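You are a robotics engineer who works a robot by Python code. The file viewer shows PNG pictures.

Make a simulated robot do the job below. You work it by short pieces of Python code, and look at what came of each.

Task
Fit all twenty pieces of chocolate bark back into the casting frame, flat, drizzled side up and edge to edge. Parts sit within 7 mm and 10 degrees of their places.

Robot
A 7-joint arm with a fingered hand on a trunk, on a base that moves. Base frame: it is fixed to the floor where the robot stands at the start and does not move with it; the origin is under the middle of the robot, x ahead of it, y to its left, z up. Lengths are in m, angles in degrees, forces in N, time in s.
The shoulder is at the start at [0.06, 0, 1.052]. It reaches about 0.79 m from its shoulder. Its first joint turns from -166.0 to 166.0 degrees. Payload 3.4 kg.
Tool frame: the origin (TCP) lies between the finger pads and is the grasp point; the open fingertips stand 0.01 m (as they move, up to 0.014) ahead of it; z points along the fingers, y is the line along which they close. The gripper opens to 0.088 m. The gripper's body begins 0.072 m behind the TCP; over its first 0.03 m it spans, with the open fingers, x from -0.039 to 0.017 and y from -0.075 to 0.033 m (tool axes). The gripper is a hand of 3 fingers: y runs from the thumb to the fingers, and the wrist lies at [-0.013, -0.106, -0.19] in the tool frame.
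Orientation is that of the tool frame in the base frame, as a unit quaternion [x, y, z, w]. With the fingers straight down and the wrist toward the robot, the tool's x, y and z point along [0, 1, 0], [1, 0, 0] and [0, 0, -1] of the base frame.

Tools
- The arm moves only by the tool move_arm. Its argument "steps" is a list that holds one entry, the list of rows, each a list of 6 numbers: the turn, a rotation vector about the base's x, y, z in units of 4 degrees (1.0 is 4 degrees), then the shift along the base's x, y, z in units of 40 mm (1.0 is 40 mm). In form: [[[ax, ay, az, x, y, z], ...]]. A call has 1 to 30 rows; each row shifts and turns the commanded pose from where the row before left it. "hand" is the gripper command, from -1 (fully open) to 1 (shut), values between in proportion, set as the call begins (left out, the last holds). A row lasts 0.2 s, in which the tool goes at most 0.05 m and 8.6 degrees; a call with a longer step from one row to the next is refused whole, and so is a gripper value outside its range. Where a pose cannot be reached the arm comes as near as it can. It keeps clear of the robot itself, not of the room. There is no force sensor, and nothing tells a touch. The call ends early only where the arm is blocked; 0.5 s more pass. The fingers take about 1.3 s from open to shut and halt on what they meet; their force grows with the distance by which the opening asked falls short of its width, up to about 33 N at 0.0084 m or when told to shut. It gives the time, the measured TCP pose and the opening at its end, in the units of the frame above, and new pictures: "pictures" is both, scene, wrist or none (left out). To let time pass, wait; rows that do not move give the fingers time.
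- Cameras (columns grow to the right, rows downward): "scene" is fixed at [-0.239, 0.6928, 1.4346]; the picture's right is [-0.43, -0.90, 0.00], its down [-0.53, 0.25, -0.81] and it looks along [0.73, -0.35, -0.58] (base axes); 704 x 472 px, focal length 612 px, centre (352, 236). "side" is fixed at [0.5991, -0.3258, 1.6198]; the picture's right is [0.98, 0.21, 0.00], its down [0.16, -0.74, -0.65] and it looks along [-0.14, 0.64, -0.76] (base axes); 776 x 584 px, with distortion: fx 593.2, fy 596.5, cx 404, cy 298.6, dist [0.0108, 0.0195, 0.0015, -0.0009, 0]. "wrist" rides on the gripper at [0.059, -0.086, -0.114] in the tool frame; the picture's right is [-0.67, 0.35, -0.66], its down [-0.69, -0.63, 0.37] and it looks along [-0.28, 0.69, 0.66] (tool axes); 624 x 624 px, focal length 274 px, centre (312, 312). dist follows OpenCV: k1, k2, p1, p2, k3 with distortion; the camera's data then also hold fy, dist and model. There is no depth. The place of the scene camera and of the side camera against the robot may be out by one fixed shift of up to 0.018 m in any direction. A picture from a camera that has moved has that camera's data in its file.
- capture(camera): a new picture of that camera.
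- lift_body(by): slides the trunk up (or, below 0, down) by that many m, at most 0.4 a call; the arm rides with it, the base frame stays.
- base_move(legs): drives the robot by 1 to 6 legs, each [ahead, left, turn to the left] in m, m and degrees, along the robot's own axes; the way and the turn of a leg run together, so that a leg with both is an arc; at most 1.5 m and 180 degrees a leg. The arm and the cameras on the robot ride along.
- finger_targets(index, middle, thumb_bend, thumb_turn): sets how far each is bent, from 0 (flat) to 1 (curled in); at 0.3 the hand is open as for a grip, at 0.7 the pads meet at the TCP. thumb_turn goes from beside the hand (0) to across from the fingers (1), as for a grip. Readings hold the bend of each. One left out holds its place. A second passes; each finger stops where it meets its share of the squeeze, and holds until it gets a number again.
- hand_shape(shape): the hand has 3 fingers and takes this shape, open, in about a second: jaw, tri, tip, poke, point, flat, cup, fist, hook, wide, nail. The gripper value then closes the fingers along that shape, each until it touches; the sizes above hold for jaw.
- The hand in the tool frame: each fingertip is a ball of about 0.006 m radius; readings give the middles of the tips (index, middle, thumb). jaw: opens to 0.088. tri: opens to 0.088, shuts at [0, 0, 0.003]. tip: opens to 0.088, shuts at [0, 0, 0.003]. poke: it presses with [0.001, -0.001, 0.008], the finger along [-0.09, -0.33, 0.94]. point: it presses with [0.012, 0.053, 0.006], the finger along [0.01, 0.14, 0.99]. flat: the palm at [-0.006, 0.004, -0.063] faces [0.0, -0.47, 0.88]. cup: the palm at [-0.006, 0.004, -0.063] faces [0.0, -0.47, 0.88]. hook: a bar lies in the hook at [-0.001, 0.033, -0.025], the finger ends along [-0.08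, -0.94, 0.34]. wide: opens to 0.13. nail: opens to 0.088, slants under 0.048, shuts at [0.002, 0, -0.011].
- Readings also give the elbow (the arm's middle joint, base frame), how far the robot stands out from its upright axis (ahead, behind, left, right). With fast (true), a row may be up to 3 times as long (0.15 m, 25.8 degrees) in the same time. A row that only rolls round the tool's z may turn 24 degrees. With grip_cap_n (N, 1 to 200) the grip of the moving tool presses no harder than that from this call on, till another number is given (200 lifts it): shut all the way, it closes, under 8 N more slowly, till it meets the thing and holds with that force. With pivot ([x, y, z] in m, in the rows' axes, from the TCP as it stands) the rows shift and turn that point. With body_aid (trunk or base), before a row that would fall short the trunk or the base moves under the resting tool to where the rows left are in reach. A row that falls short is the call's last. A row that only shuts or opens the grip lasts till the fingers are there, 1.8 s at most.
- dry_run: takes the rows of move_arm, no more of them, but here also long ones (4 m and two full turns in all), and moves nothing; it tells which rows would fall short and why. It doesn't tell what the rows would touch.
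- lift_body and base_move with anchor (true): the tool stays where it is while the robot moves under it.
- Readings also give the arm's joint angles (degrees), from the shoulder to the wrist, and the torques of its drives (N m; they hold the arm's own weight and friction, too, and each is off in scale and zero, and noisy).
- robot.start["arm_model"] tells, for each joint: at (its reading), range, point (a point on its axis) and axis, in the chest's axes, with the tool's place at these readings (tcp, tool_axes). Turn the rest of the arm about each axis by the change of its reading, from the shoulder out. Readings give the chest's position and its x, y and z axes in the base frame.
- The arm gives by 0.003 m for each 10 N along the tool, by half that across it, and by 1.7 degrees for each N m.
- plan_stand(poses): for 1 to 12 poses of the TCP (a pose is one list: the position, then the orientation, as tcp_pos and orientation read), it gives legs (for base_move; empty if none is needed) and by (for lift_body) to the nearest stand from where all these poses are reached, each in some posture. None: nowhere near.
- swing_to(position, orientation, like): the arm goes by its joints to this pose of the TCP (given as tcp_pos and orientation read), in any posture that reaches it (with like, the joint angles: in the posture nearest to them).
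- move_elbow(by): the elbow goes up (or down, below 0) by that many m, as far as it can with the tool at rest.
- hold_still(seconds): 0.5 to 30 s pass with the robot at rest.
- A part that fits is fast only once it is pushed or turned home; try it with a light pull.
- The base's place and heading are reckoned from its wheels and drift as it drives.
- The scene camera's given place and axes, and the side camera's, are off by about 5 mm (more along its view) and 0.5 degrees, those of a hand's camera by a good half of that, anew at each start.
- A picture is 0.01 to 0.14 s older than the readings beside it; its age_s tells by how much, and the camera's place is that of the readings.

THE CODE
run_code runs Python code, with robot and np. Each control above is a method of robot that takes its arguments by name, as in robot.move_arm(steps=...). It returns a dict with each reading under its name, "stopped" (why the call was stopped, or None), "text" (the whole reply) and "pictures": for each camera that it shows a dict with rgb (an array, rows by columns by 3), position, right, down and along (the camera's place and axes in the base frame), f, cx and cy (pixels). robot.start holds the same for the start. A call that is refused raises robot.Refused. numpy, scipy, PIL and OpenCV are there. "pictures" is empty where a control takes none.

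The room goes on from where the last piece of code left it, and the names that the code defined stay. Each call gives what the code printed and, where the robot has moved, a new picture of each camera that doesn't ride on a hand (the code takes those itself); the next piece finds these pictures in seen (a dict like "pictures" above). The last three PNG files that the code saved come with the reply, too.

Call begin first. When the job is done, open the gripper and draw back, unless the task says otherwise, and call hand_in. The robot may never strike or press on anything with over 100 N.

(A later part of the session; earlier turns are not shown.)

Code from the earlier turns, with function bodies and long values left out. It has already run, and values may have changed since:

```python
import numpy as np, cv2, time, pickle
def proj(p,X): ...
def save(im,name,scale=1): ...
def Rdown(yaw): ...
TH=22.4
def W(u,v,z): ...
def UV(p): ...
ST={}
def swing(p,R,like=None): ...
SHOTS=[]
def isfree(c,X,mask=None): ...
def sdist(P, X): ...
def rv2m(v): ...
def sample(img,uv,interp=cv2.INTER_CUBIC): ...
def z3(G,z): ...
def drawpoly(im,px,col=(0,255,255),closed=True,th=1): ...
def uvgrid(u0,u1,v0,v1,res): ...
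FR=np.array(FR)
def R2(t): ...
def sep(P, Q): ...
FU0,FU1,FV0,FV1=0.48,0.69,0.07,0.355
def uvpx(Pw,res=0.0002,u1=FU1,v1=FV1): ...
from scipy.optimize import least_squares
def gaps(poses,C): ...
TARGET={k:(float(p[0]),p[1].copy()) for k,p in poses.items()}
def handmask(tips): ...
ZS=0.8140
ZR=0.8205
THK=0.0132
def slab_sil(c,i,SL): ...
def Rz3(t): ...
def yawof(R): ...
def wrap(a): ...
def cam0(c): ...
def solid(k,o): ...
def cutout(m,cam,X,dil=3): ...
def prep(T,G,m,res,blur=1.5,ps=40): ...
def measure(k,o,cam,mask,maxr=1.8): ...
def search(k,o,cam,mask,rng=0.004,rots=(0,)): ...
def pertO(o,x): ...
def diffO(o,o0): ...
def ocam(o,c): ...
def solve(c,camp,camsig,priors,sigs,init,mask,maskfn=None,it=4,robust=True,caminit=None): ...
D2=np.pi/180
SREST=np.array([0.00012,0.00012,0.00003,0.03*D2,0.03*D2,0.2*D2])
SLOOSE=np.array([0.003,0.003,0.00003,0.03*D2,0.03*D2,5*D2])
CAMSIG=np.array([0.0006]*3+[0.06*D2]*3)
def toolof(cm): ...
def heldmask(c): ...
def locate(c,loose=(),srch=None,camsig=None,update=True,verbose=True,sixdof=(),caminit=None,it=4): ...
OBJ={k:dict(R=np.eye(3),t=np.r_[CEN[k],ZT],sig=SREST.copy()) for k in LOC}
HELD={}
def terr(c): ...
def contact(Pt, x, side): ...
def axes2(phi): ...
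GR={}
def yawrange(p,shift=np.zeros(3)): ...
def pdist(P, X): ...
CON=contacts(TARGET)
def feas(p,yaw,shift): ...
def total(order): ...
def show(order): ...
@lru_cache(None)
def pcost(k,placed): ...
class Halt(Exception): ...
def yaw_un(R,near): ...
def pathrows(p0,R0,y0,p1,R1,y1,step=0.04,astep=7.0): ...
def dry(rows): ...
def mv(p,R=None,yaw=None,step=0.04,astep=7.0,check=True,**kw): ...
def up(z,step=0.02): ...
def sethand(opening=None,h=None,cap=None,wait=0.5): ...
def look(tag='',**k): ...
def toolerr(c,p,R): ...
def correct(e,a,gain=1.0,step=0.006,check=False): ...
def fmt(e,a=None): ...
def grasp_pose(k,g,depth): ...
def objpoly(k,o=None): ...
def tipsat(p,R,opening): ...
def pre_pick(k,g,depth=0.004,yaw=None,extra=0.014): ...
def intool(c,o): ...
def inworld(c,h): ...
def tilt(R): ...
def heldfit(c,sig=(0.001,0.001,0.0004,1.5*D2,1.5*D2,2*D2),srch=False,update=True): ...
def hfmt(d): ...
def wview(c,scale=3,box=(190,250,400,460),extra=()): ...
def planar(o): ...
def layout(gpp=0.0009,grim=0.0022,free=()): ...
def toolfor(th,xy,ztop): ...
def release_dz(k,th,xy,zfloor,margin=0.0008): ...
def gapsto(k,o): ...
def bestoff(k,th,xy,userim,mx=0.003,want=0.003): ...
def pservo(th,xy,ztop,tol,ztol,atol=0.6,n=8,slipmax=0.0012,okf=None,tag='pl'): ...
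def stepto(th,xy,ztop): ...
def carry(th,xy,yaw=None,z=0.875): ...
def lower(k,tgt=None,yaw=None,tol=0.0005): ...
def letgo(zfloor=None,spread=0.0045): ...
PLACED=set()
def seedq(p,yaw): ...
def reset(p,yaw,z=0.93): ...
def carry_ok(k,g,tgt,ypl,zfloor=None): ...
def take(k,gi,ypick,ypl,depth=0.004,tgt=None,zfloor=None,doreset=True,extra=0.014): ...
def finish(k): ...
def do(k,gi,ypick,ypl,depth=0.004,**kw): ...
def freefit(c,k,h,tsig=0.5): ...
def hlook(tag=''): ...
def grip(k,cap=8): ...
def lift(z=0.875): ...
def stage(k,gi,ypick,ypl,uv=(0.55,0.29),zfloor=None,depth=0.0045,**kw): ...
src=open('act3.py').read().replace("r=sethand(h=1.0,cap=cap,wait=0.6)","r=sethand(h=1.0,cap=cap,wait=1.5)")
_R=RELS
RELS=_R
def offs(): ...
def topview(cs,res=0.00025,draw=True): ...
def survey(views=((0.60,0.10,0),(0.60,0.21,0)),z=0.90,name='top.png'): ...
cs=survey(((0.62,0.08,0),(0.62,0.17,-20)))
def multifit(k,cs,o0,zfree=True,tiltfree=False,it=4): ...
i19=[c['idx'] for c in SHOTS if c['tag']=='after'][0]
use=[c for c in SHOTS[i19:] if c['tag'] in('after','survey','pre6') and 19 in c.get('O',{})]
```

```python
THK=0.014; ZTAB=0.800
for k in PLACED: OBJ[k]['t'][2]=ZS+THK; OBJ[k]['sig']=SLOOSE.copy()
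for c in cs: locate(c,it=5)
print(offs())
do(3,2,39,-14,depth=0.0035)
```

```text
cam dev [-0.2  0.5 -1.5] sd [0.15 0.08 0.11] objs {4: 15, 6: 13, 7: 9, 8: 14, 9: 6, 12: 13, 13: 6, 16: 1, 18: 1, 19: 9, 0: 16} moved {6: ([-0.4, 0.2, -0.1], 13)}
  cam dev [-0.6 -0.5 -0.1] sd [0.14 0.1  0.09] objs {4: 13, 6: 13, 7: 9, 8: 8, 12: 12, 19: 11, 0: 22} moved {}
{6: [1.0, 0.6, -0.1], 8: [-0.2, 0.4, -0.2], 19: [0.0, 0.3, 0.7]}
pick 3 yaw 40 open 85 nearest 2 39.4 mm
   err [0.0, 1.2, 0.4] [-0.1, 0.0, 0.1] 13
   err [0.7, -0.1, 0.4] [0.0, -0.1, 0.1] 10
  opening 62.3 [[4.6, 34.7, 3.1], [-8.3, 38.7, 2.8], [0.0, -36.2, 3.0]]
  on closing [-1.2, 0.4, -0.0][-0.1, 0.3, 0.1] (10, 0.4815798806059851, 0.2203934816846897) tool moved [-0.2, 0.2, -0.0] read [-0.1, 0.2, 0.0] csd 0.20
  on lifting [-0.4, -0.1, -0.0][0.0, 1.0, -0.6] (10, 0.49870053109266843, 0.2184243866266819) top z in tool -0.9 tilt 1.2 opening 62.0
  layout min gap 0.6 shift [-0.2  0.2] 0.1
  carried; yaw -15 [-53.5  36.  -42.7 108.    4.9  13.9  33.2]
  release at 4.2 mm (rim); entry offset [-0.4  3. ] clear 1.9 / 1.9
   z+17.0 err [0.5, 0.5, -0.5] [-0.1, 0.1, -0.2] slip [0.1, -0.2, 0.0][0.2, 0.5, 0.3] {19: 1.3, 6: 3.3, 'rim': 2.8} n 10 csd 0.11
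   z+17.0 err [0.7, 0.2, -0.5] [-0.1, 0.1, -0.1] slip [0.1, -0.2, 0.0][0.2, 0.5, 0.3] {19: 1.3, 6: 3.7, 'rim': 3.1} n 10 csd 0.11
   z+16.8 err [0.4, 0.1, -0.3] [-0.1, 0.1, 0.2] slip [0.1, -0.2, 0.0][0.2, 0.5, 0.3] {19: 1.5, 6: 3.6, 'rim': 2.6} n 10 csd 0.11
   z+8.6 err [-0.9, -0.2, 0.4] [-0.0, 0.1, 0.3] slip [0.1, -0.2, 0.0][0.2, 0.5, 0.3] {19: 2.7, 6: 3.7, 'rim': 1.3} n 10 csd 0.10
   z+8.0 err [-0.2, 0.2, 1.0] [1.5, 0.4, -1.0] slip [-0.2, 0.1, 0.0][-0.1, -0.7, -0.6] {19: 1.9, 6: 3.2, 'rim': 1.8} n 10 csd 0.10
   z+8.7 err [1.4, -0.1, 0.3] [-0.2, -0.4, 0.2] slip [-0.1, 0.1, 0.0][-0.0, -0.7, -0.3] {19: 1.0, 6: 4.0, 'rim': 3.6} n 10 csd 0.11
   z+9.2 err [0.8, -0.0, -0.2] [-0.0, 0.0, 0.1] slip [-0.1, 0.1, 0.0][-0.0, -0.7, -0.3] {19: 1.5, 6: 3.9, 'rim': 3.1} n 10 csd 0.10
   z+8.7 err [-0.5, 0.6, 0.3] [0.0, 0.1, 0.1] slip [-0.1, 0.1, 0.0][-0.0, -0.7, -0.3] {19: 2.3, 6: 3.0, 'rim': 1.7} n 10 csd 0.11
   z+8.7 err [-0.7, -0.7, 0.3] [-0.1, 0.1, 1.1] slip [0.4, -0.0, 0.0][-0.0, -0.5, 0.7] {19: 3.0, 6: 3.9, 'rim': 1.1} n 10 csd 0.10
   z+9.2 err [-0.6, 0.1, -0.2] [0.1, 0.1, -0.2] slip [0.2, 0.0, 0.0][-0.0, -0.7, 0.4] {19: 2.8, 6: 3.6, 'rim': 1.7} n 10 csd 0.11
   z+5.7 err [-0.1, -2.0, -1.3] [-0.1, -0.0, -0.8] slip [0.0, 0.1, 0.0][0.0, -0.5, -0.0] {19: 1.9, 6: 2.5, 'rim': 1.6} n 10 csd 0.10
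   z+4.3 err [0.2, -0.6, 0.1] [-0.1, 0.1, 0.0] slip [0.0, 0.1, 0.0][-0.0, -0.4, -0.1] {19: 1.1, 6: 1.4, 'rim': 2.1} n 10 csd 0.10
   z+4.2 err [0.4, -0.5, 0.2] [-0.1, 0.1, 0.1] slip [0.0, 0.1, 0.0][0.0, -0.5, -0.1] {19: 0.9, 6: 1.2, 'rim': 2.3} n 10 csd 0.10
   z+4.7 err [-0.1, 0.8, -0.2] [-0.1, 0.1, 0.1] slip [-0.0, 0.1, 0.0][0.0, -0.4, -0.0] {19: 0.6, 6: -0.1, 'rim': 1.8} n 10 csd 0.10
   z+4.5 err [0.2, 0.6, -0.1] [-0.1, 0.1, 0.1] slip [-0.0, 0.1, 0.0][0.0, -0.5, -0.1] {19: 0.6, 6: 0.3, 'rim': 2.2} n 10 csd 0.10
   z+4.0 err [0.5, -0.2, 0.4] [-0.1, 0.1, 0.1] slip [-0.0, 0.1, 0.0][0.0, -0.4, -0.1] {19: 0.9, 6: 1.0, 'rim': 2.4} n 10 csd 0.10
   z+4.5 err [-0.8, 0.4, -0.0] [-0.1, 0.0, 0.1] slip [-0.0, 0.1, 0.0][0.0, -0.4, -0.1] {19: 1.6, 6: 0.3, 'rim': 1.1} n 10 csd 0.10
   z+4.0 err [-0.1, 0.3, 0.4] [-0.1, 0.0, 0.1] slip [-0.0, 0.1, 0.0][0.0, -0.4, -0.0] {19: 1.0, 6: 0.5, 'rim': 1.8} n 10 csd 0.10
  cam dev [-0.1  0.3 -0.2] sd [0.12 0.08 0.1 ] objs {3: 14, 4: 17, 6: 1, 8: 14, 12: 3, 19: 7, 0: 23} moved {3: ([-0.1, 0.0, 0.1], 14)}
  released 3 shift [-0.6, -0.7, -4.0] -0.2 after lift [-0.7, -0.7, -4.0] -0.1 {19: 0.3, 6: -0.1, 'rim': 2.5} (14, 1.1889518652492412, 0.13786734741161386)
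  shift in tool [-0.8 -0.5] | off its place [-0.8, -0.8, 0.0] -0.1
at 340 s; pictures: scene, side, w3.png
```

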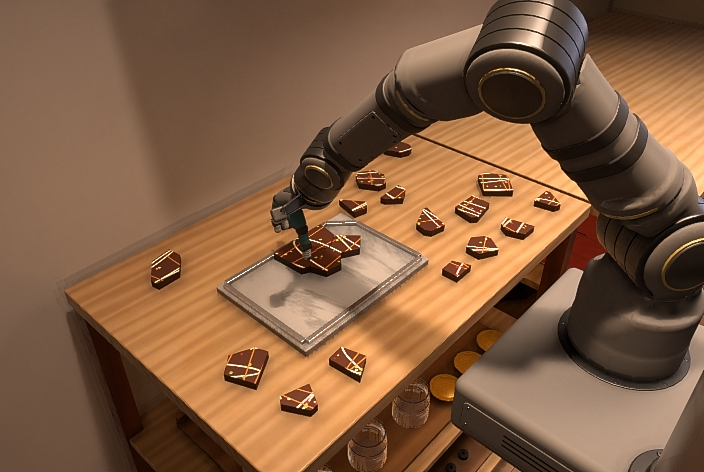

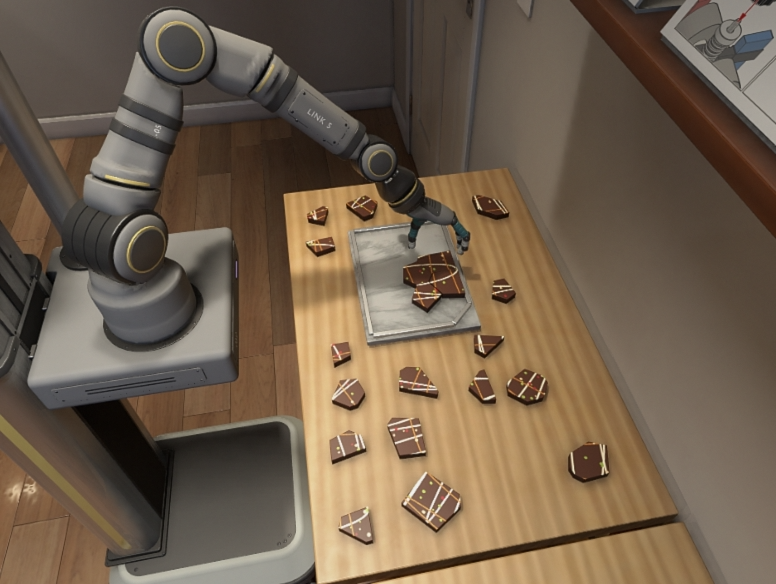

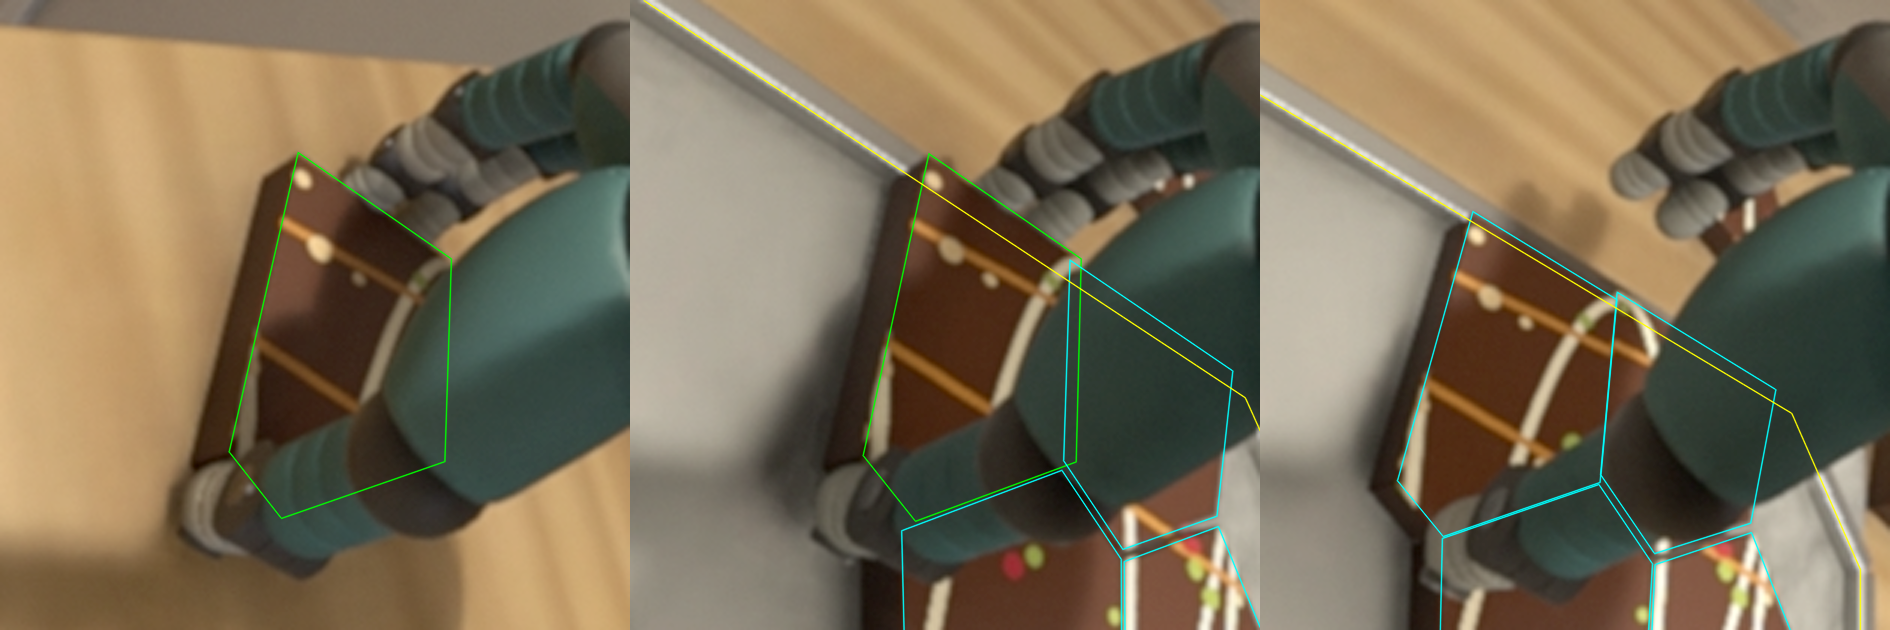

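```python
open('act4.py','a').write('''
def correct(e,a,gain=1.0,step=0.006,check=False,amin=0.45):
    a=a.copy()
    if np.hypot(a[0],a[1])<0.8*D2: a[:2]=0
    if abs(a[2])<amin*D2: a[2]=0
    return mv(ST['cp']+gain*e,rv2m(a)@ST['cR'],step=step,check=check)
def mingap(k,o,rim):
    P=objpoly(k,o); return min([0.05]+[sep(P,objpoly(j)) for j in PLACED if j!=k]),(sdist(FR,P).min() if rim else 0.05)
def lower(k,tgt=None,yaw=None,tol=0.0007):
    if tgt is None:
        L,mg=layout(GPP,GRIM); tgt=L[k]; print('  layout min gap %.1f'%(mg*1000),'shift',(UV(tgt[1]-TARGET[k][1])*1000).round(1),round(np.degrees(tgt[0]-TARGET[k][0]),1))
    th,xy=tgt; HELD['tgt']=tgt; carry(th,xy,yaw)
    dz,why=release_dz(k,th,xy,ZS); low=dz<ZR-ZS+0.001; HELD['dz']=dz
    off,g1=bestoff(k,th,xy,False); off2,g2=bestoff(k,th,xy,True)
    if g2>0.0019 : off,g1=off2,g2
    print('  release at %.1f mm (%s); entry offset'%(dz*1000,why),(UV(off)*1000).round(1),'clear %.1f / %.1f'%(g1*1000,g2*1000))
    z0=ZS+THK; p,R=toolfor(th,xy+off,z0+THK+0.009); mv(p,R,step=0.012)
    hlook('pl'); stepto(th,xy+off,z0+THK+0.002)
    c,ok=pservo(th,xy+off,z0+THK+0.002,0.0015,0.0012,1.0,okf=lambda o:mingap(k,o,False)[0]>min(0.0017,0.65*g1))
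    if not ok: raise Halt('no clear entry')
    if low:
        stepto(th,xy+0.5*(off+off2),z0+0.0085)
        c,ok=pservo(th,xy+off2,z0+0.0085,0.0015,0.0012,1.0,okf=lambda o:mingap(k,o,True)[1]>min(0.0015,0.7*g2))
        if not ok: raise Halt('no clear entry at the rim')
        if dz<0.002:
            stepto(th,xy+off2,z0+0.003); c=hlook('pl')
        stepto(th,xy+off2*0.5,z0+dz+0.0003)
    else:
        stepto(th,xy+off,z0+dz+0.0008); c=hlook('pl'); stepto(th,xy+off*0.4,z0+dz+0.0003)
    c,ok=pservo(th,xy,z0+dz+0.0002,tol,0.0006,0.9,n=10,okf=lambda o:mingap(k,o,True)[1]>(0.0003 if low else 0.0012))
    return c,ok
''')
exec(open('act4.py').read()); GPP=0.0011;GRIM=0.002
do(7,0,-68,104,depth=0.0045)
```

```text
pick 7 yaw -69 open 61 nearest slab 46.3 mm
   err [-0.3, 0.8, 0.4] [0.1, 0.2, 0.1] 5
  opening 38.9 [[5.2, 23.2, 3.0], [-8.6, 25.8, 3.0], [1.1, -27.5, 3.6]]
  on closing [-0.8, -0.8, 0.0][0.0, 0.1, 0.6] (4, 0.4497556876526698, 0.12521311308774674) tool moved [0.0, -0.0, 0.1] read [-0.0, -0.1, 0.1] csd 0.23
  on lifting [-0.2, 0.2, 0.0][0.1, 0.2, -0.1] (4, 0.4244911193999288, 0.1274287530233522) top z in tool -1.8 tilt 0.4 opening 39.2
  layout min gap 0.7 shift [-0.3  0. ] -0.0
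  carried; yaw 105 [ 55.9  66.   71.4  92.8 -26.   67.1 -90.7]
  release at 0.3 mm (free); entry offset [-3.  -0.4] clear 3.0 / 3.0
   z+16.9 err [-0.3, 0.4, -0.9] [0.1, 0.2, -0.1] slip [-0.1, -0.2, 0.0][0.2, 0.2, 0.1] {8: 3.0, 19: 3.2} n 4 csd 0.15
   z+8.3 err [0.2, 0.3, 0.2] [0.2, 0.2, -0.0] slip [-0.1, -0.2, 0.0][0.2, 0.2, 0.1] {8: 3.4, 19: 3.3} n 4 csd 0.15
   z+0.7 err [1.3, 0.8, -0.2] [0.1, 0.1, -0.0] slip [-0.1, -0.2, 0.0][0.2, 0.2, 0.1] {8: 1.7, 19: 2.2} n 4 csd 0.15
   z+0.2 err [0.6, 0.1, 0.3] [0.1, 0.1, -0.3] slip [-0.1, -0.2, 0.0][0.2, 0.1, -0.1] {8: 1.3, 19: 1.3} n 4 csd 0.15
  cam dev [-1.9  0.6  0.7] sd [0.13 0.1  0.16] objs {3: 8, 6: 13, 7: 6, 8: 8, 19: 1, 0: 18} moved {7: ([0.2, 0.1, 0.7], 6)}
  released 7 shift [0.2, 0.5, -0.2] -0.1 after lift [0.3, 0.6, -0.2] 0.6 {8: 1.1, 19: 0.6} (6, 0.6886912934661159, 0.15461325499066675)
  shift in tool [-0.5  0.5] | off its place [-0.5, 0.5, 0.0] 0.8
at 369 s; pictures: scene, side, w7.png
```

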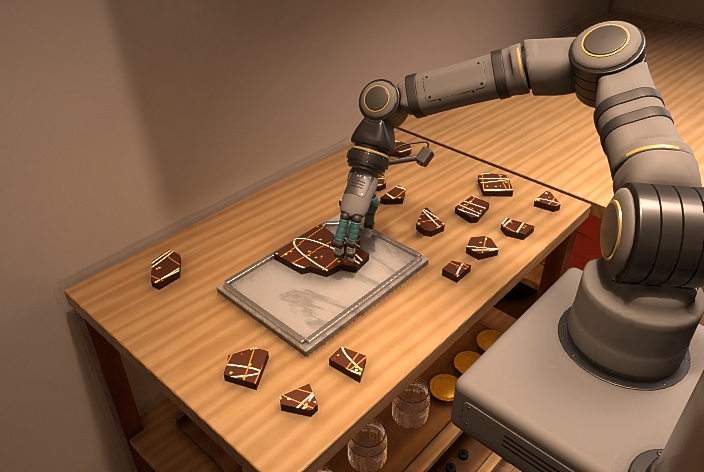

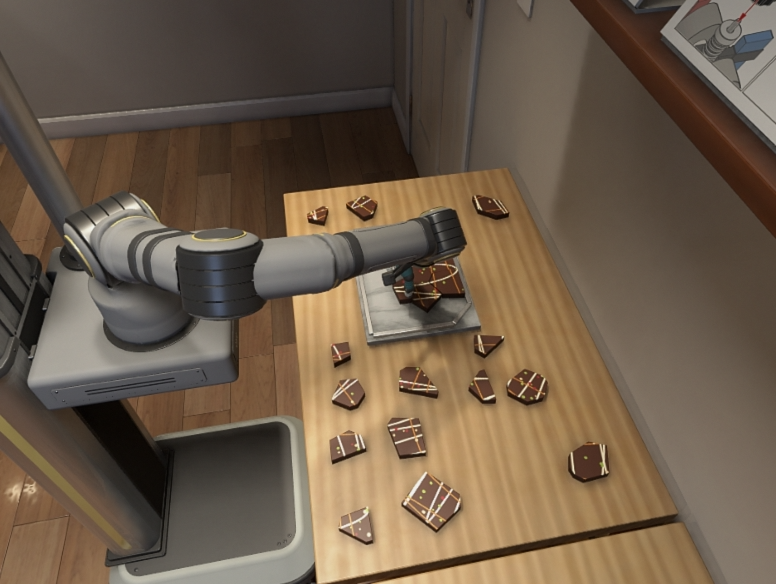

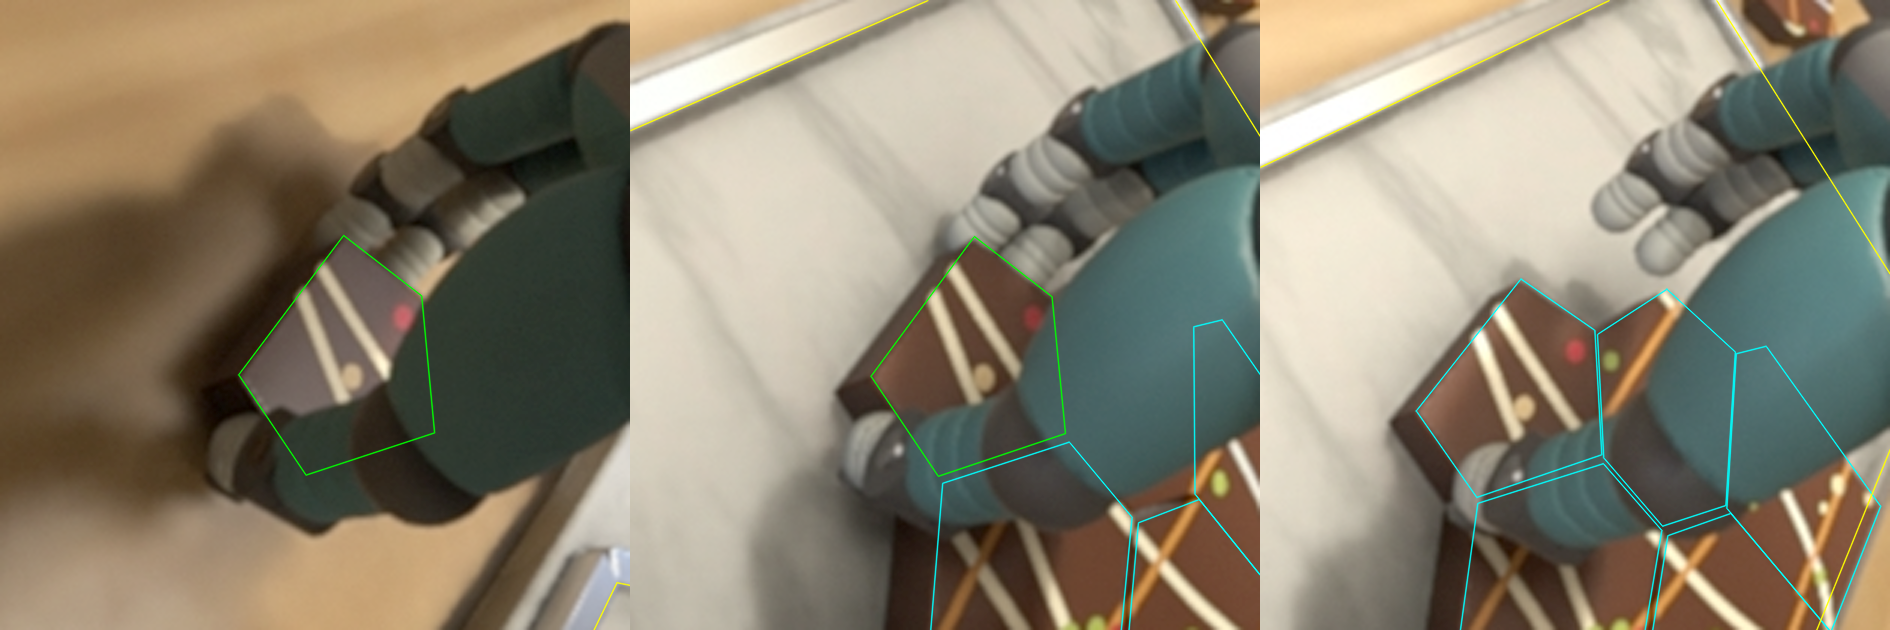

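```python
do(11,2,95,67,depth=0.0045)
cs=survey(((0.60,0.09,0),(0.62,0.19,-20)))
```

```text
pick 11 yaw 96 open 64 nearest 10 18.4 mm
   err [0.3, 1.4, -0.2] [0.2, 0.0, -0.0] 8
   err [0.1, 1.4, -0.0] [0.2, 0.0, 0.0] 8
   err [-0.6, -1.3, 0.5] [0.2, 0.0, -0.0] 8
   err [0.2, -1.0, 0.7] [0.2, 0.1, 0.0] 8
   err [0.1, -0.1, -0.0] [0.2, 0.1, 0.0] 8
  opening 42.3 [[5.3, 28.1, 3.9], [-8.5, 25.8, 4.2], [0.7, -29.0, 2.5]]
  on closing [0.4, -0.6, -0.0][-0.1, -0.1, -0.5] (7, 0.6508876727581184, 0.1492165207186559) tool moved [-0.0, -0.3, 0.2] read [-0.1, -0.2, 0.2] csd 0.10
  on lifting [-0.2, 0.1, -0.0][-0.0, 0.4, 0.4] (7, 0.7109429315332545, 0.15463556433038386) top z in tool -1.3 tilt 0.5 opening 42.3
  layout min gap 0.6 shift [-0.3  0.3] 0.1
  carried; yaw 67 [ 51.6  35.5  55.3 116.7  12.8  28.9 -82.5]
  release at 0.3 mm (free); entry offset [-1.8  2.4] clear 3.0 / 3.0
   z+16.9 err [0.5, -0.4, -0.9] [-0.2, -0.1, 0.2] slip [0.2, -0.0, -0.0][-0.1, 0.1, 0.1] {7: 4.0, 19: 3.7} n 7 csd 0.10
   z+8.6 err [-0.3, 0.9, -0.1] [-0.1, -0.1, 0.3] slip [0.2, -0.0, -0.0][0.0, 0.0, 0.1] {7: 2.5, 19: 2.7} n 7 csd 0.10
   z+0.3 err [0.7, -2.1, 0.2] [-0.2, -0.1, 0.0] slip [0.2, -0.1, -0.0][0.0, -0.0, -0.0] {7: 2.8, 19: 2.1} n 7 csd 0.10
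   z-0.1 err [0.4, -0.4, 0.6] [-0.3, 0.1, -0.2] slip [0.3, -0.1, -0.0][-0.1, -0.1, -0.3] {7: 1.2, 19: 1.4} n 7 csd 0.09
  cam dev [-1.3  1.1 -0.4] sd [0.1  0.11 0.09] objs {1: 9, 3: 1, 5: 11, 6: 13, 7: 7, 8: 14, 11: 10, 19: 3, 0: 29} moved {11: ([-0.1, 0.0, -0.1], 10)}
  released 11 shift [0.1, -0.4, 0.1] -0.1 after lift [-0.0, -0.3, 0.1] -0.2 {7: 0.8, 19: 1.5} (10, 0.7887610746061247, 0.15466846843926985)
  shift in tool [-0.1 -0.3] | off its place [-0.7, 0.4, 0.0] 0.1
  cam dev [-0.7  1.  -0. ] sd [0.14 0.08 0.1 ] objs {3: 16, 4: 10, 6: 13, 7: 9, 8: 14, 9: 5, 11: 5, 12: 13, 13: 6, 16: 8, 18: 3, 19: 12, 0: 15} moved {}
  cam dev [-0.6  0.   0.7] sd [0.13 0.09 0.09] objs {3: 16, 4: 17, 6: 12, 7: 9, 8: 6, 11: 10, 12: 9, 19: 12, 0: 21} moved {}
off {3: [-0.8, -0.7, -0.2], 6: [1.0, 0.6, -0.1], 7: [-0.6, 0.5, 0.9], 8: [-0.3, 0.3, -0.1], 11: [-0.7, 0.4, 0.1], 19: [-0.4, -0.0, -0.0]}
gaps {(11, 19): [1.4, 1.4], (3, 19): [0.3, 0.3], (3, 6): [0.1, -0.1], (3, 0): [2.7, 2.5], (6, 0): [0.8, 0.6], (6, 19): [1.9, 2.0], (6, 8): [2.3, 2.3], (8, 19): [0.8, 1.1], (7, 8): [1.0, 1.7], (7, 19): [0.6, 0.9], (7, 11): [0.8, 1.2]}
at 401 s; pictures: scene, side, w11.png, top.png
```

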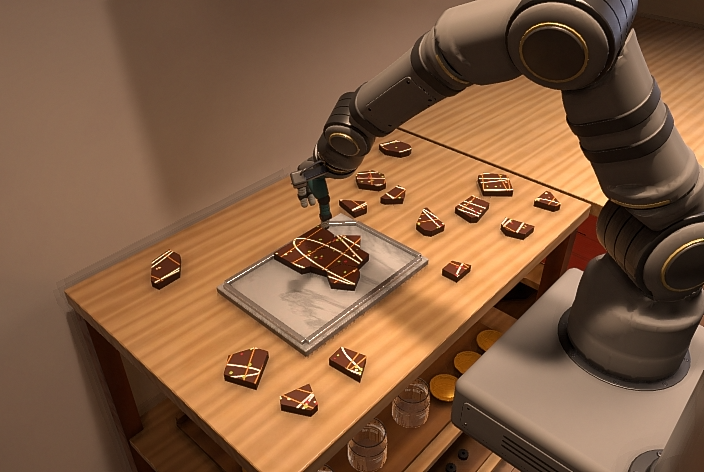

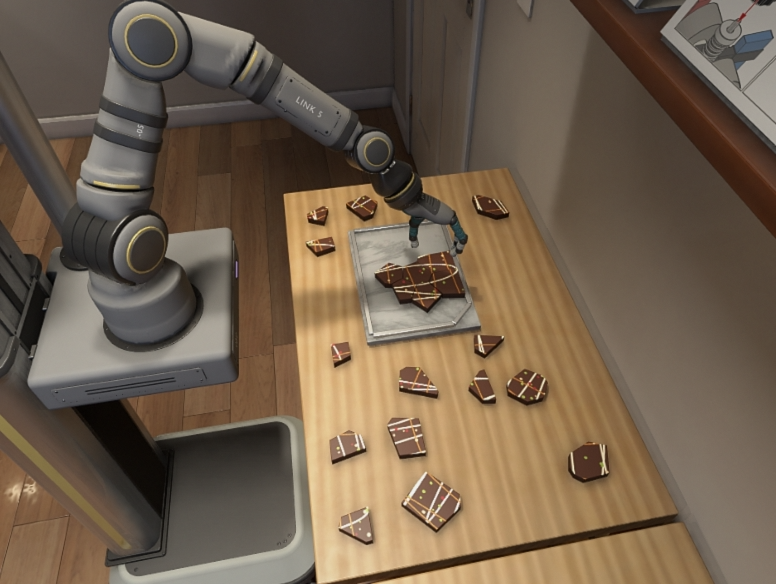

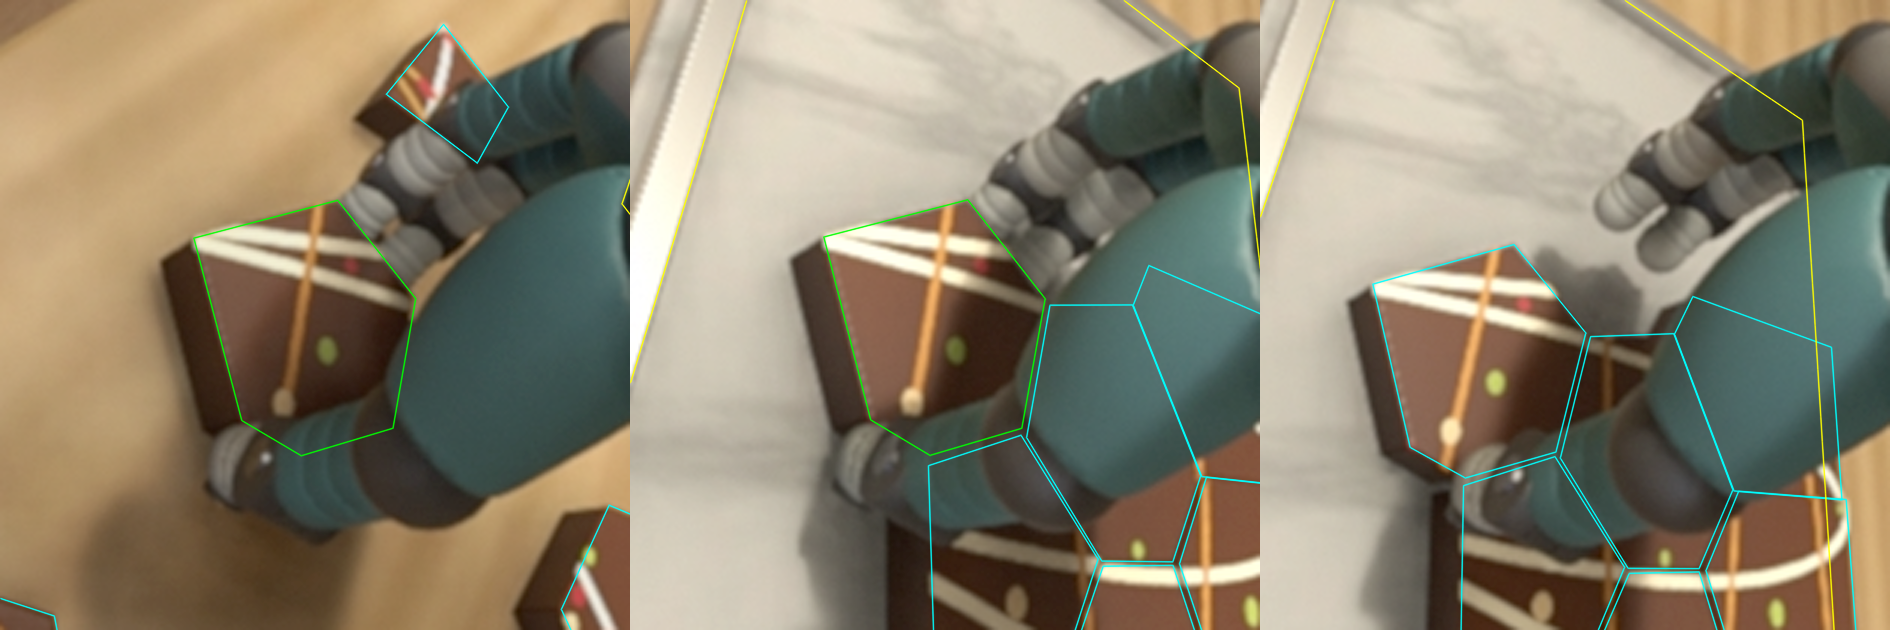

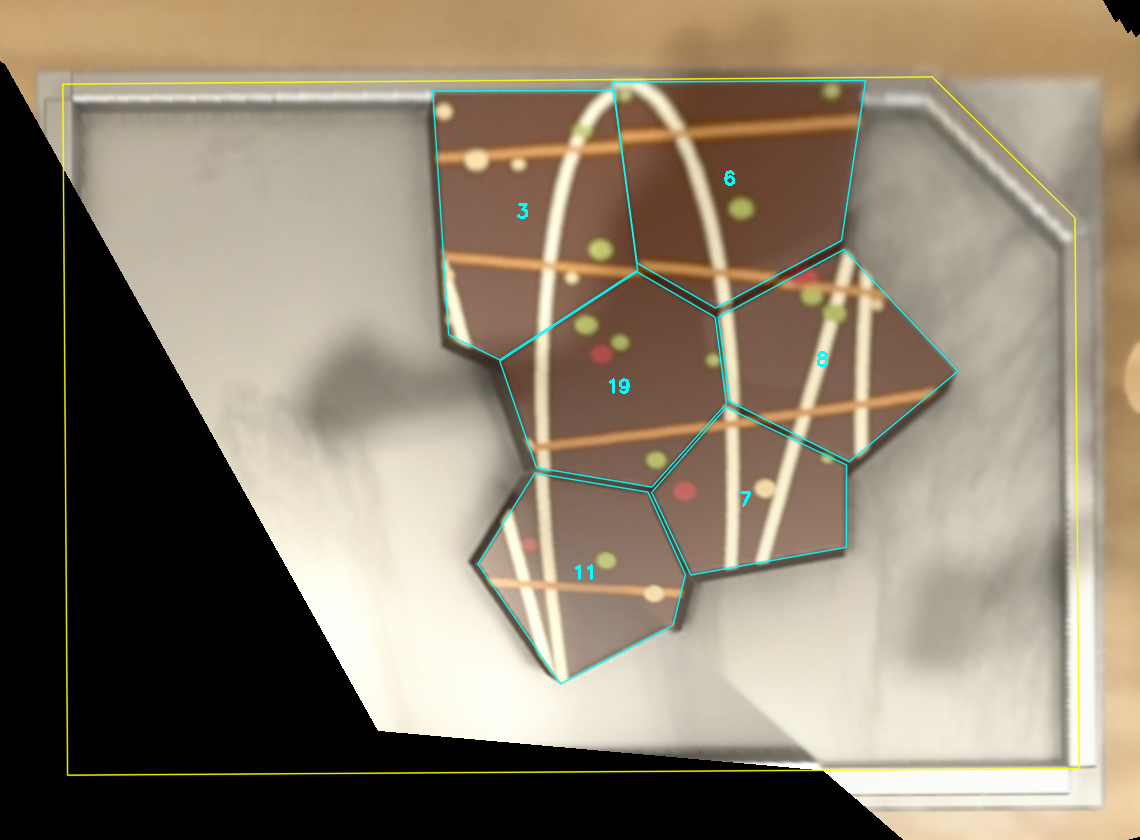

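```python
print([(i,int(g['ypick']),g['ang'],round(g['mg']*1000,1)) for i,g in enumerate(GR[14])])
stage(14,5,-16,-55,uv=(0.575,0.295))
do(14,0,10,10,depth=0.0045)
```

```text
[(0, 49, [4, 4, 2], np.float64(6.0)), (1, -130, [-2, -2, -4], np.float64(5.6)), (2, 109, [10, 10, 13], np.float64(6.6)), (3, -72, [-11, -11, -12], np.float64(5.7)), (4, 133, [-14, -14, -14], np.float64(5.6)), (5, -16, [-16, -16, -7], np.float64(4.9)), (6, 31, [22, -19, -16], np.float64(4.5)), (7, -58, [26, -25, 2], np.float64(4.4)), (8, -4, [17, -28, 5], np.float64(4.8)), (9, -40, [8, 8, 20], np.float64(5.2)), (10, -108, [25, -24, 18], np.float64(4.7)), (11, 149, [21, -30, 2], np.float64(4.8)), (12, -154, [22, 22, 13], np.float64(5.3))]
staging clearance 16 mm
pick 14 yaw -16 open 78 nearest 13 5.5 mm
   err [-0.2, 1.1, 0.9] [-0.0, -0.0, -0.1] 15
   err [0.5, 0.3, 0.4] [-0.0, 0.1, -0.1] 15
  opening 56.8 [[4.3, 32.0, 3.3], [-9.7, 28.0, 3.4], [-0.4, -38.1, 2.9]]
  on closing [0.8, -3.5, 0.0][0.1, -0.1, -0.3] (12, 1.216907448477884, 0.14464136774497308) tool moved [0.1, 0.1, -0.0] read [0.0, 0.1, 0.0] csd 0.14
  on lifting [0.1, -0.1, 0.0][0.1, -0.9, -0.1] (12, 0.8684832800306728, 0.14176350106257288) top z in tool -1.9 tilt 1.0 opening 57.0
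  carried; yaw -55 [-80.9  49.3 -58.7 101.8   4.4  46.1  87.4]
  release 0.3 free
   z-0.0 err [0.3, 1.1, 0.5] [0.1, -0.0, 0.0] slip [0.5, 0.0, 0.0][-0.2, -0.1, -0.1] {} n 13 csd 0.17
  cam dev [-1.2 -0.4 -0.1] sd [0.14 0.13 0.13] objs {2: 2, 3: 13, 4: 11, 5: 1, 6: 4, 14: 17, 0: 4} moved {14: ([0.0, -0.0, 0.0], 17)}
  released 14 shift [0.0, 0.1, 0.0] 0.1 after lift [0.1, 0.0, 0.0] 0.1 {} (17, 1.0226401972751795, 0.15777819599428042)
  grips now: [(0, 11, 10), (1, -168, -169), (2, 71, 70), (3, -110, -111), (4, 95, 94), (5, -54, -55), (6, -6, -7), (7, -96, -97), (8, -42, -43), (9, -78, -79), (10, -146, -147), (11, 111, 110), (12, 167, 166)]
pick 14 yaw 11 open 70 nearest 3 44.4 mm
   err [0.9, 1.6, 1.5] [0.2, -0.1, 0.1] 12
   err [-0.1, -1.2, 0.3] [0.3, -0.1, 0.0] 12
   err [-0.0, -0.8, -0.5] [0.2, -0.1, 0.1] 12
   err [-0.4, 0.8, -0.2] [0.2, -0.1, 0.1] 12
  opening 49.6 [[5.0, 28.7, 2.7], [-8.8, 30.4, 2.9], [-0.1, -33.1, 2.3]]
  on closing [-0.6, -0.7, -0.0][-0.1, -0.2, 0.2] (10, 1.229691800640536, 0.21926506488707714) tool moved [-0.0, 0.1, -0.2] read [0.0, 0.0, -0.2] csd 0.10
  on lifting [0.2, -0.5, -0.0][-0.4, -0.0, 0.1] (10, 0.5094362471135601, 0.226566062631875) top z in tool -1.5 tilt 0.8 opening 52.5
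  layout min gap 0.6 shift [-0.3  0. ] -0.0
  carried; yaw 11 [-23.4  17.7  -8.4 124.3 -10.9   1.8  16.1]
  release at 0.3 mm (free); entry offset [-1.2  2.8] clear 2.7 / 2.7
   z+16.0 err [-0.8, -0.1, -0.0] [0.2, 0.3, 1.4] slip [0.7, 0.1, -0.0][0.1, -0.4, 1.7] {3: 2.3, 11: 2.9, 19: 3.4} n 10 csd 0.11
   z+15.9 err [0.1, -0.0, 0.1] [0.6, 0.3, -0.6] slip [0.1, 0.3, -0.0][0.3, -0.6, 0.8] {3: 3.1, 11: 2.7, 19: 4.2} n 10 csd 0.11
   z+8.9 err [-0.0, 0.6, -0.4] [0.6, 0.3, -0.2] slip [0.1, 0.3, -0.0][0.3, -0.6, 0.7] {3: 2.8, 11: 2.2, 19: 3.5} n 10 csd 0.11
   z+0.2 err [0.1, -1.7, 0.3] [0.2, -0.2, -0.1] slip [-0.0, 0.3, -0.0][0.4, 0.0, 0.8] {3: 1.6, 11: 2.4, 19: 2.6} n 10 csd 0.10
   z-0.1 err [0.1, 0.9, 0.6] [0.1, -0.0, -0.8] slip [-0.4, 0.3, -0.0][0.2, -0.0, 0.1] {3: 0.4, 11: 0.3, 19: 0.2} n 10 csd 0.10
   z+0.2 err [-0.3, -0.2, 0.3] [0.2, -0.0, -0.3] slip [-0.7, 0.4, -0.0][0.3, -0.0, -0.4] {3: 0.6, 11: 1.8, 19: 1.1} n 10 csd 0.10
  cam dev [0.  0.3 0. ] sd [0.11 0.12 0.1 ] objs {2: 2, 3: 3, 6: 2, 7: 9, 8: 14, 11: 7, 14: 15, 19: 3, 0: 22} moved {14: ([-0.0, -0.0, 0.1], 15)}
  released 14 shift [-0.3, 0.1, -0.2] -0.2 after lift [-0.3, 0.1, -0.2] -0.1 {3: 1.0, 11: 1.7, 19: 1.2} (15, 0.8396923024272628, 0.12948301332537804)
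  shift in tool [ 0.2 -0.3] | off its place [-0.3, 0.3, 0.0] 0.2
at 451 s; pictures: scene, side, s14.png, w14.png
```

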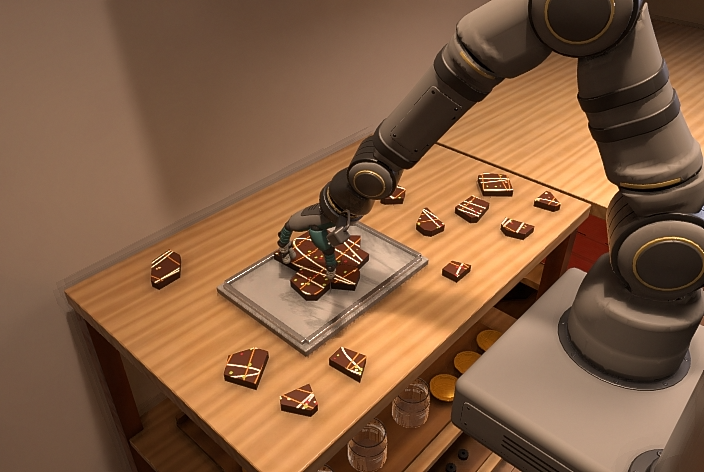

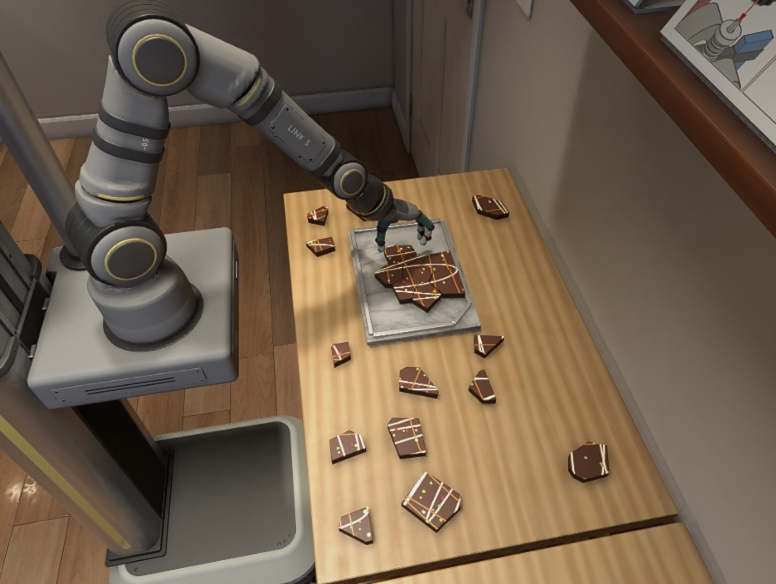

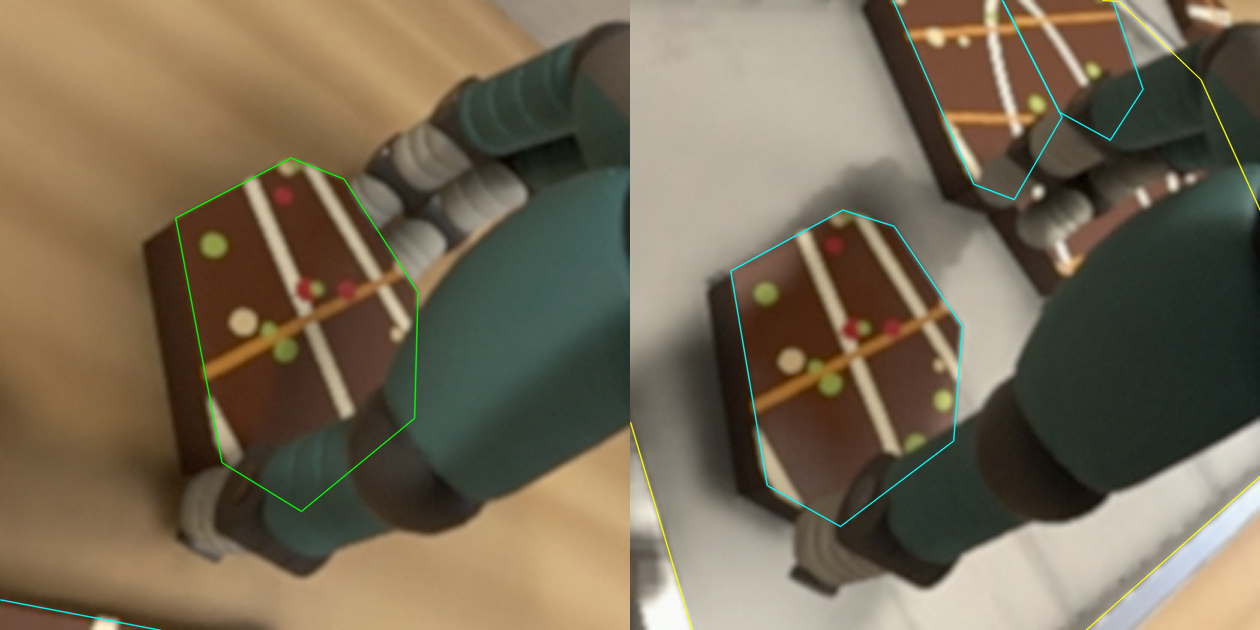

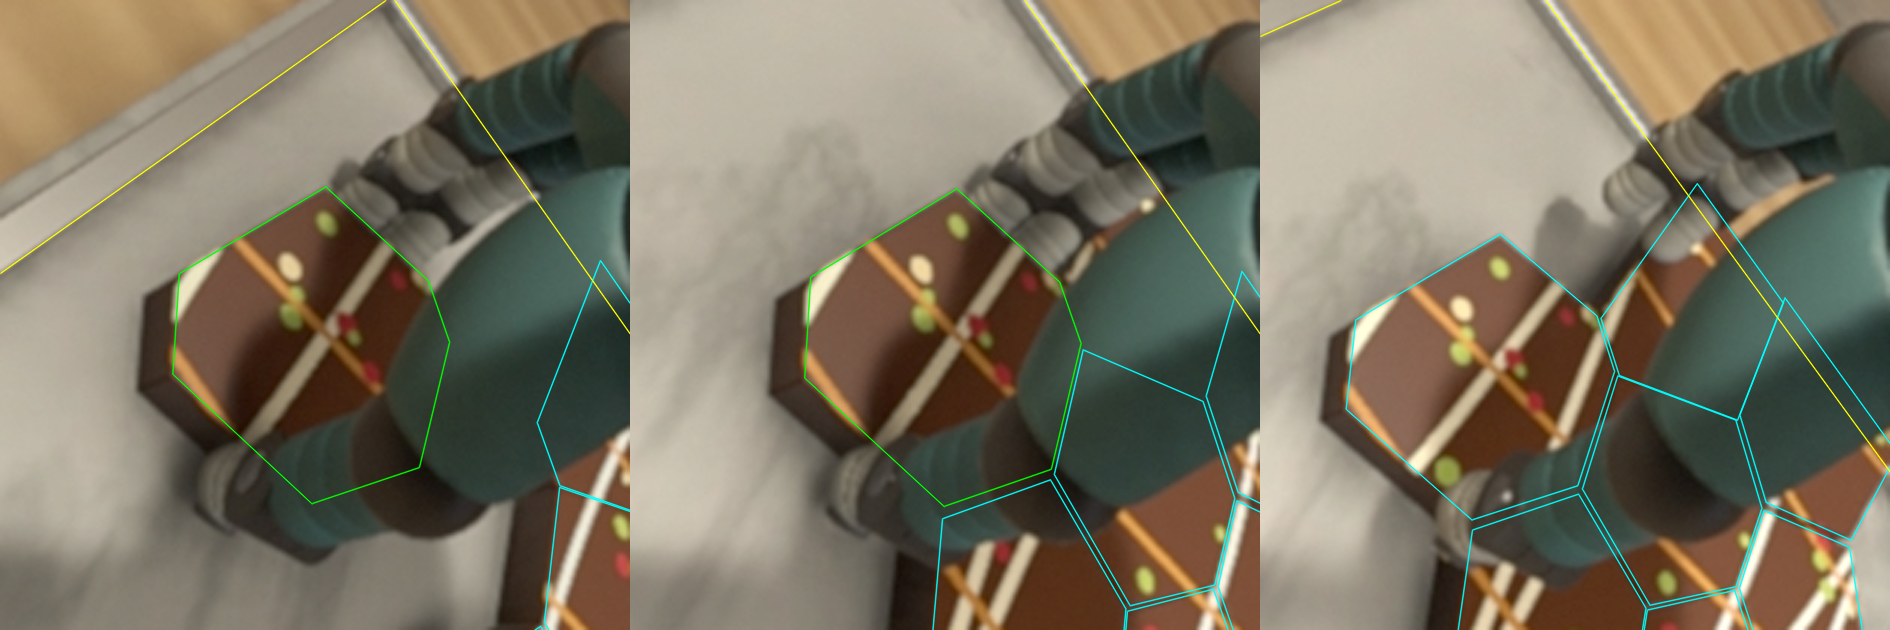

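```python
print([(i,int(g['ypick']),g['ang'],round(g['mg']*1000,1),round(g['s']*1000)) for i,g in enumerate(GR[1])])
stage(1,1,-2,108,uv=(0.61,0.41),zfloor=ZTAB)
do(1,0,-12,127,depth=0.0045)
```

```text
[(0, -122, [6, 6, 6], np.float64(5.1), 3), (1, -2, [-14, -14, -6], np.float64(5.1), -3)]
staging clearance 33 mm
Traceback (most recent call last):
  File "code59", line 2, in <module>
    stage(1,1,-2,108,uv=(0.61,0.41),zfloor=ZTAB)
    ~~~~~^^^^^^^^^^^^^^^^^^^^^^^^^^^^^^^^^^^^^^^
Refused: it found no way there; nothing moved
at 453 s; pictures: scene, side
```

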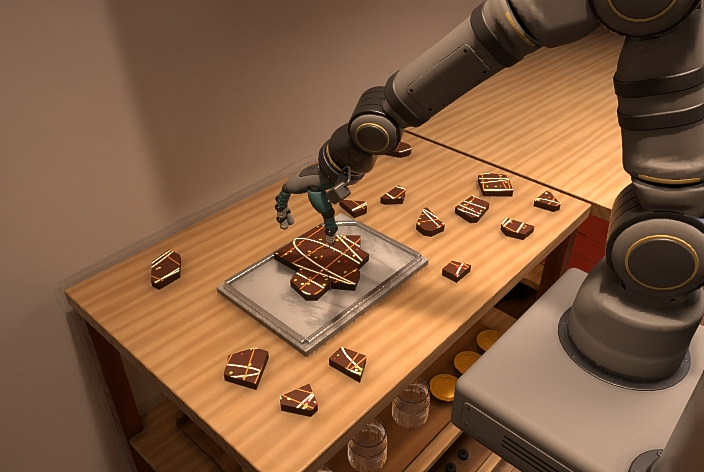

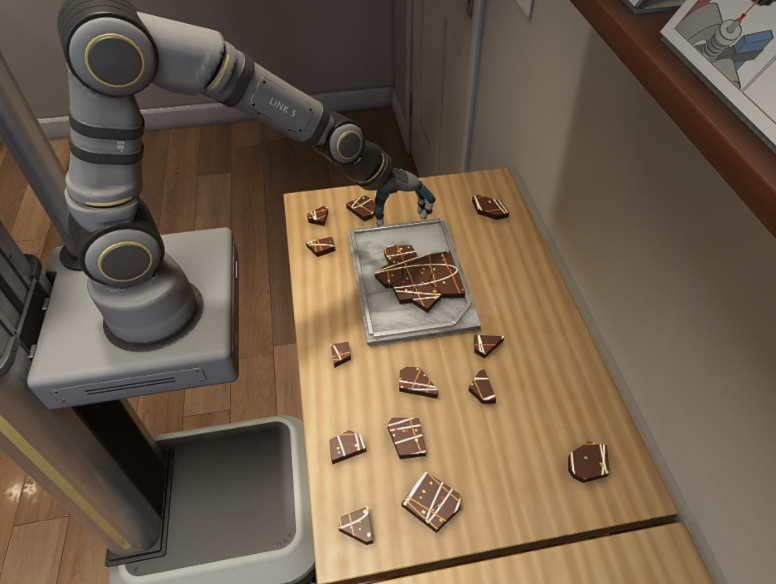

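```python
open('act4.py','a').write('''
def reset(p,yaw,z=0.93):
    if ST['cp'][2]<0.91: up(0.92,step=0.03)
    uv=UV(p); p=W(min(uv[0],0.66),uv[1],z); q=seedq(p,yaw)
    if q is not None:
        try: swing(p,Rdown(yaw),q); ST['yaw']=yaw; return
        except robot.Refused as e: print('  swing refused',q.round())
    p2=W(max(min(uv[0],0.62),0.56),np.clip(uv[1],-0.1,0.3),z); y2=TH+np.clip(yaw-TH,-60,60); q=seedq(p2,y2); swing(p2,Rdown(y2),q); ST['yaw']=y2
''')
exec(open('act4.py').read())
stage(1,1,-2,108,uv=(0.61,0.41),zfloor=ZTAB)
do(1,0,-12,127,depth=0.0045)
```

```text
staging clearance 33 mm
  swing refused [-134.   36.  -85.  126.   10.   29.   52.]
pick 1 yaw -3 open 55 nearest 2 30.3 mm
   err [0.7, 0.3, -0.9] [0.2, 0.2, -0.1] 8
   err [-0.5, 0.1, 0.8] [0.2, 0.2, -0.1] 8
   err [0.7, -0.1, -0.4] [0.2, 0.1, -0.1] 8
  opening 32.6 [[4.7, 22.2, 4.2], [-9.0, 19.5, 2.7], [0.1, -24.7, 2.0]]
  on closing [0.4, -1.6, 0.0][-0.1, -0.1, -2.4] (5, 0.6003339722609582, 0.28289106345863246) tool moved [0.2, -0.1, -0.2] read [0.1, -0.2, 0.0] csd 0.21
  on lifting [0.1, 0.0, 0.0][-0.2, -0.4, -0.2] (5, 0.5679076412590236, 0.29162430110650056) top z in tool -1.3 tilt 0.3 opening 32.6
  carried; yaw 106 [ 12.1  80.5  77.5  60.  -41.5  67.3 -67.6]
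  release 0.3 free
   z-13.2 err [0.2, 0.4, -0.3] [-0.1, 0.3, -0.8] slip [0.6, -0.9, 0.0][0.1, -0.3, -1.2] {'rim': -87.5} n 5 csd 0.20
  cam dev [ 0.2 -0.   0.4] sd [0.21 0.17 0.15] objs {1: 8, 2: 14, 4: 8} moved {1: ([-0.0, 0.0, -0.2], 8)}
  released 1 shift [-0.1, 0.2, -0.8] 0.9 after lift [-0.1, 0.2, -0.8] 0.7 {'rim': -87.9} (8, 0.6994398528571036, 0.18571846451554958)
  grips now: [(0, -10, 127), (1, 109, -112)]
pick 1 yaw -11 open 58 nearest 2 12.7 mm
   err [0.5, 0.3, -0.1] [0.1, 0.1, -0.0] 7
  opening 36.1 [[5.3, 21.3, 2.9], [-9.0, 22.8, 3.0], [0.1, -28.1, 3.0]]
  on closing [0.2, -3.4, 0.0][0.2, 0.1, 2.2] (5, 1.4255872013889328, 0.19460704262269232) tool moved [-0.1, -0.1, -0.2] read [-0.0, -0.1, -0.2] csd 0.15
  on lifting [-0.0, -0.1, 0.0][0.5, 0.3, 0.2] (5, 0.9877310244388965, 0.19013445089441622) top z in tool -1.5 tilt 0.9 opening 36.1
  layout min gap 0.5 shift [-0.4 -0.1] 0.4
  carried; yaw 130 [  53.4   71.    75.1   90.4  -32.7   83.1 -105.5]
  release at 9.5 mm (piece 7); entry offset [-2.4 -1.8] clear 3.0 / 3.0
   z+16.3 err [-1.2, 0.2, -0.3] [-0.1, 0.1, -0.3] slip [-0.2, -0.6, 0.0][0.0, 0.1, -0.3] {7: 2.4, 11: 2.9} n 5 csd 0.13
   z+9.8 err [1.0, 1.1, -0.2] [-0.1, 0.1, -0.3] slip [-0.2, -0.6, 0.0][0.0, 0.1, -0.3] {7: 2.0, 11: 1.9} n 5 csd 0.13
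   z+9.4 err [0.7, -0.4, 0.3] [-0.1, 0.2, -0.3] slip [-0.2, -0.6, 0.0][0.1, 0.0, -0.4] {7: 1.6, 11: 0.5} n 5 csd 0.12
   z+9.8 err [0.2, -0.0, -0.1] [-0.2, 0.2, -0.4] slip [-0.2, -0.6, 0.0][0.1, 0.0, -0.4] {7: 1.1, 11: 0.7} n 5 csd 0.12
  cam dev [ 0.   0.2 -0.2] sd [0.14 0.1  0.11] objs {1: 9, 3: 16, 6: 12, 7: 4, 8: 14, 10: 5, 11: 2, 14: 7, 19: 8, 0: 9} moved {1: ([0.1, 0.1, 0.0], 9)}
  released 1 shift [0.7, -0.8, -9.8] 0.5 after lift [0.8, -0.7, -9.8] 0.5 {7: 0.4, 11: 1.3} (9, 1.1790339186474172, 0.2195535719838951)
  shift in tool [-0.1 -1.1] | off its place [0.2, -0.7, 0.0] 1.2
at 509 s; pictures: scene, side, s1.png, w1.png
```

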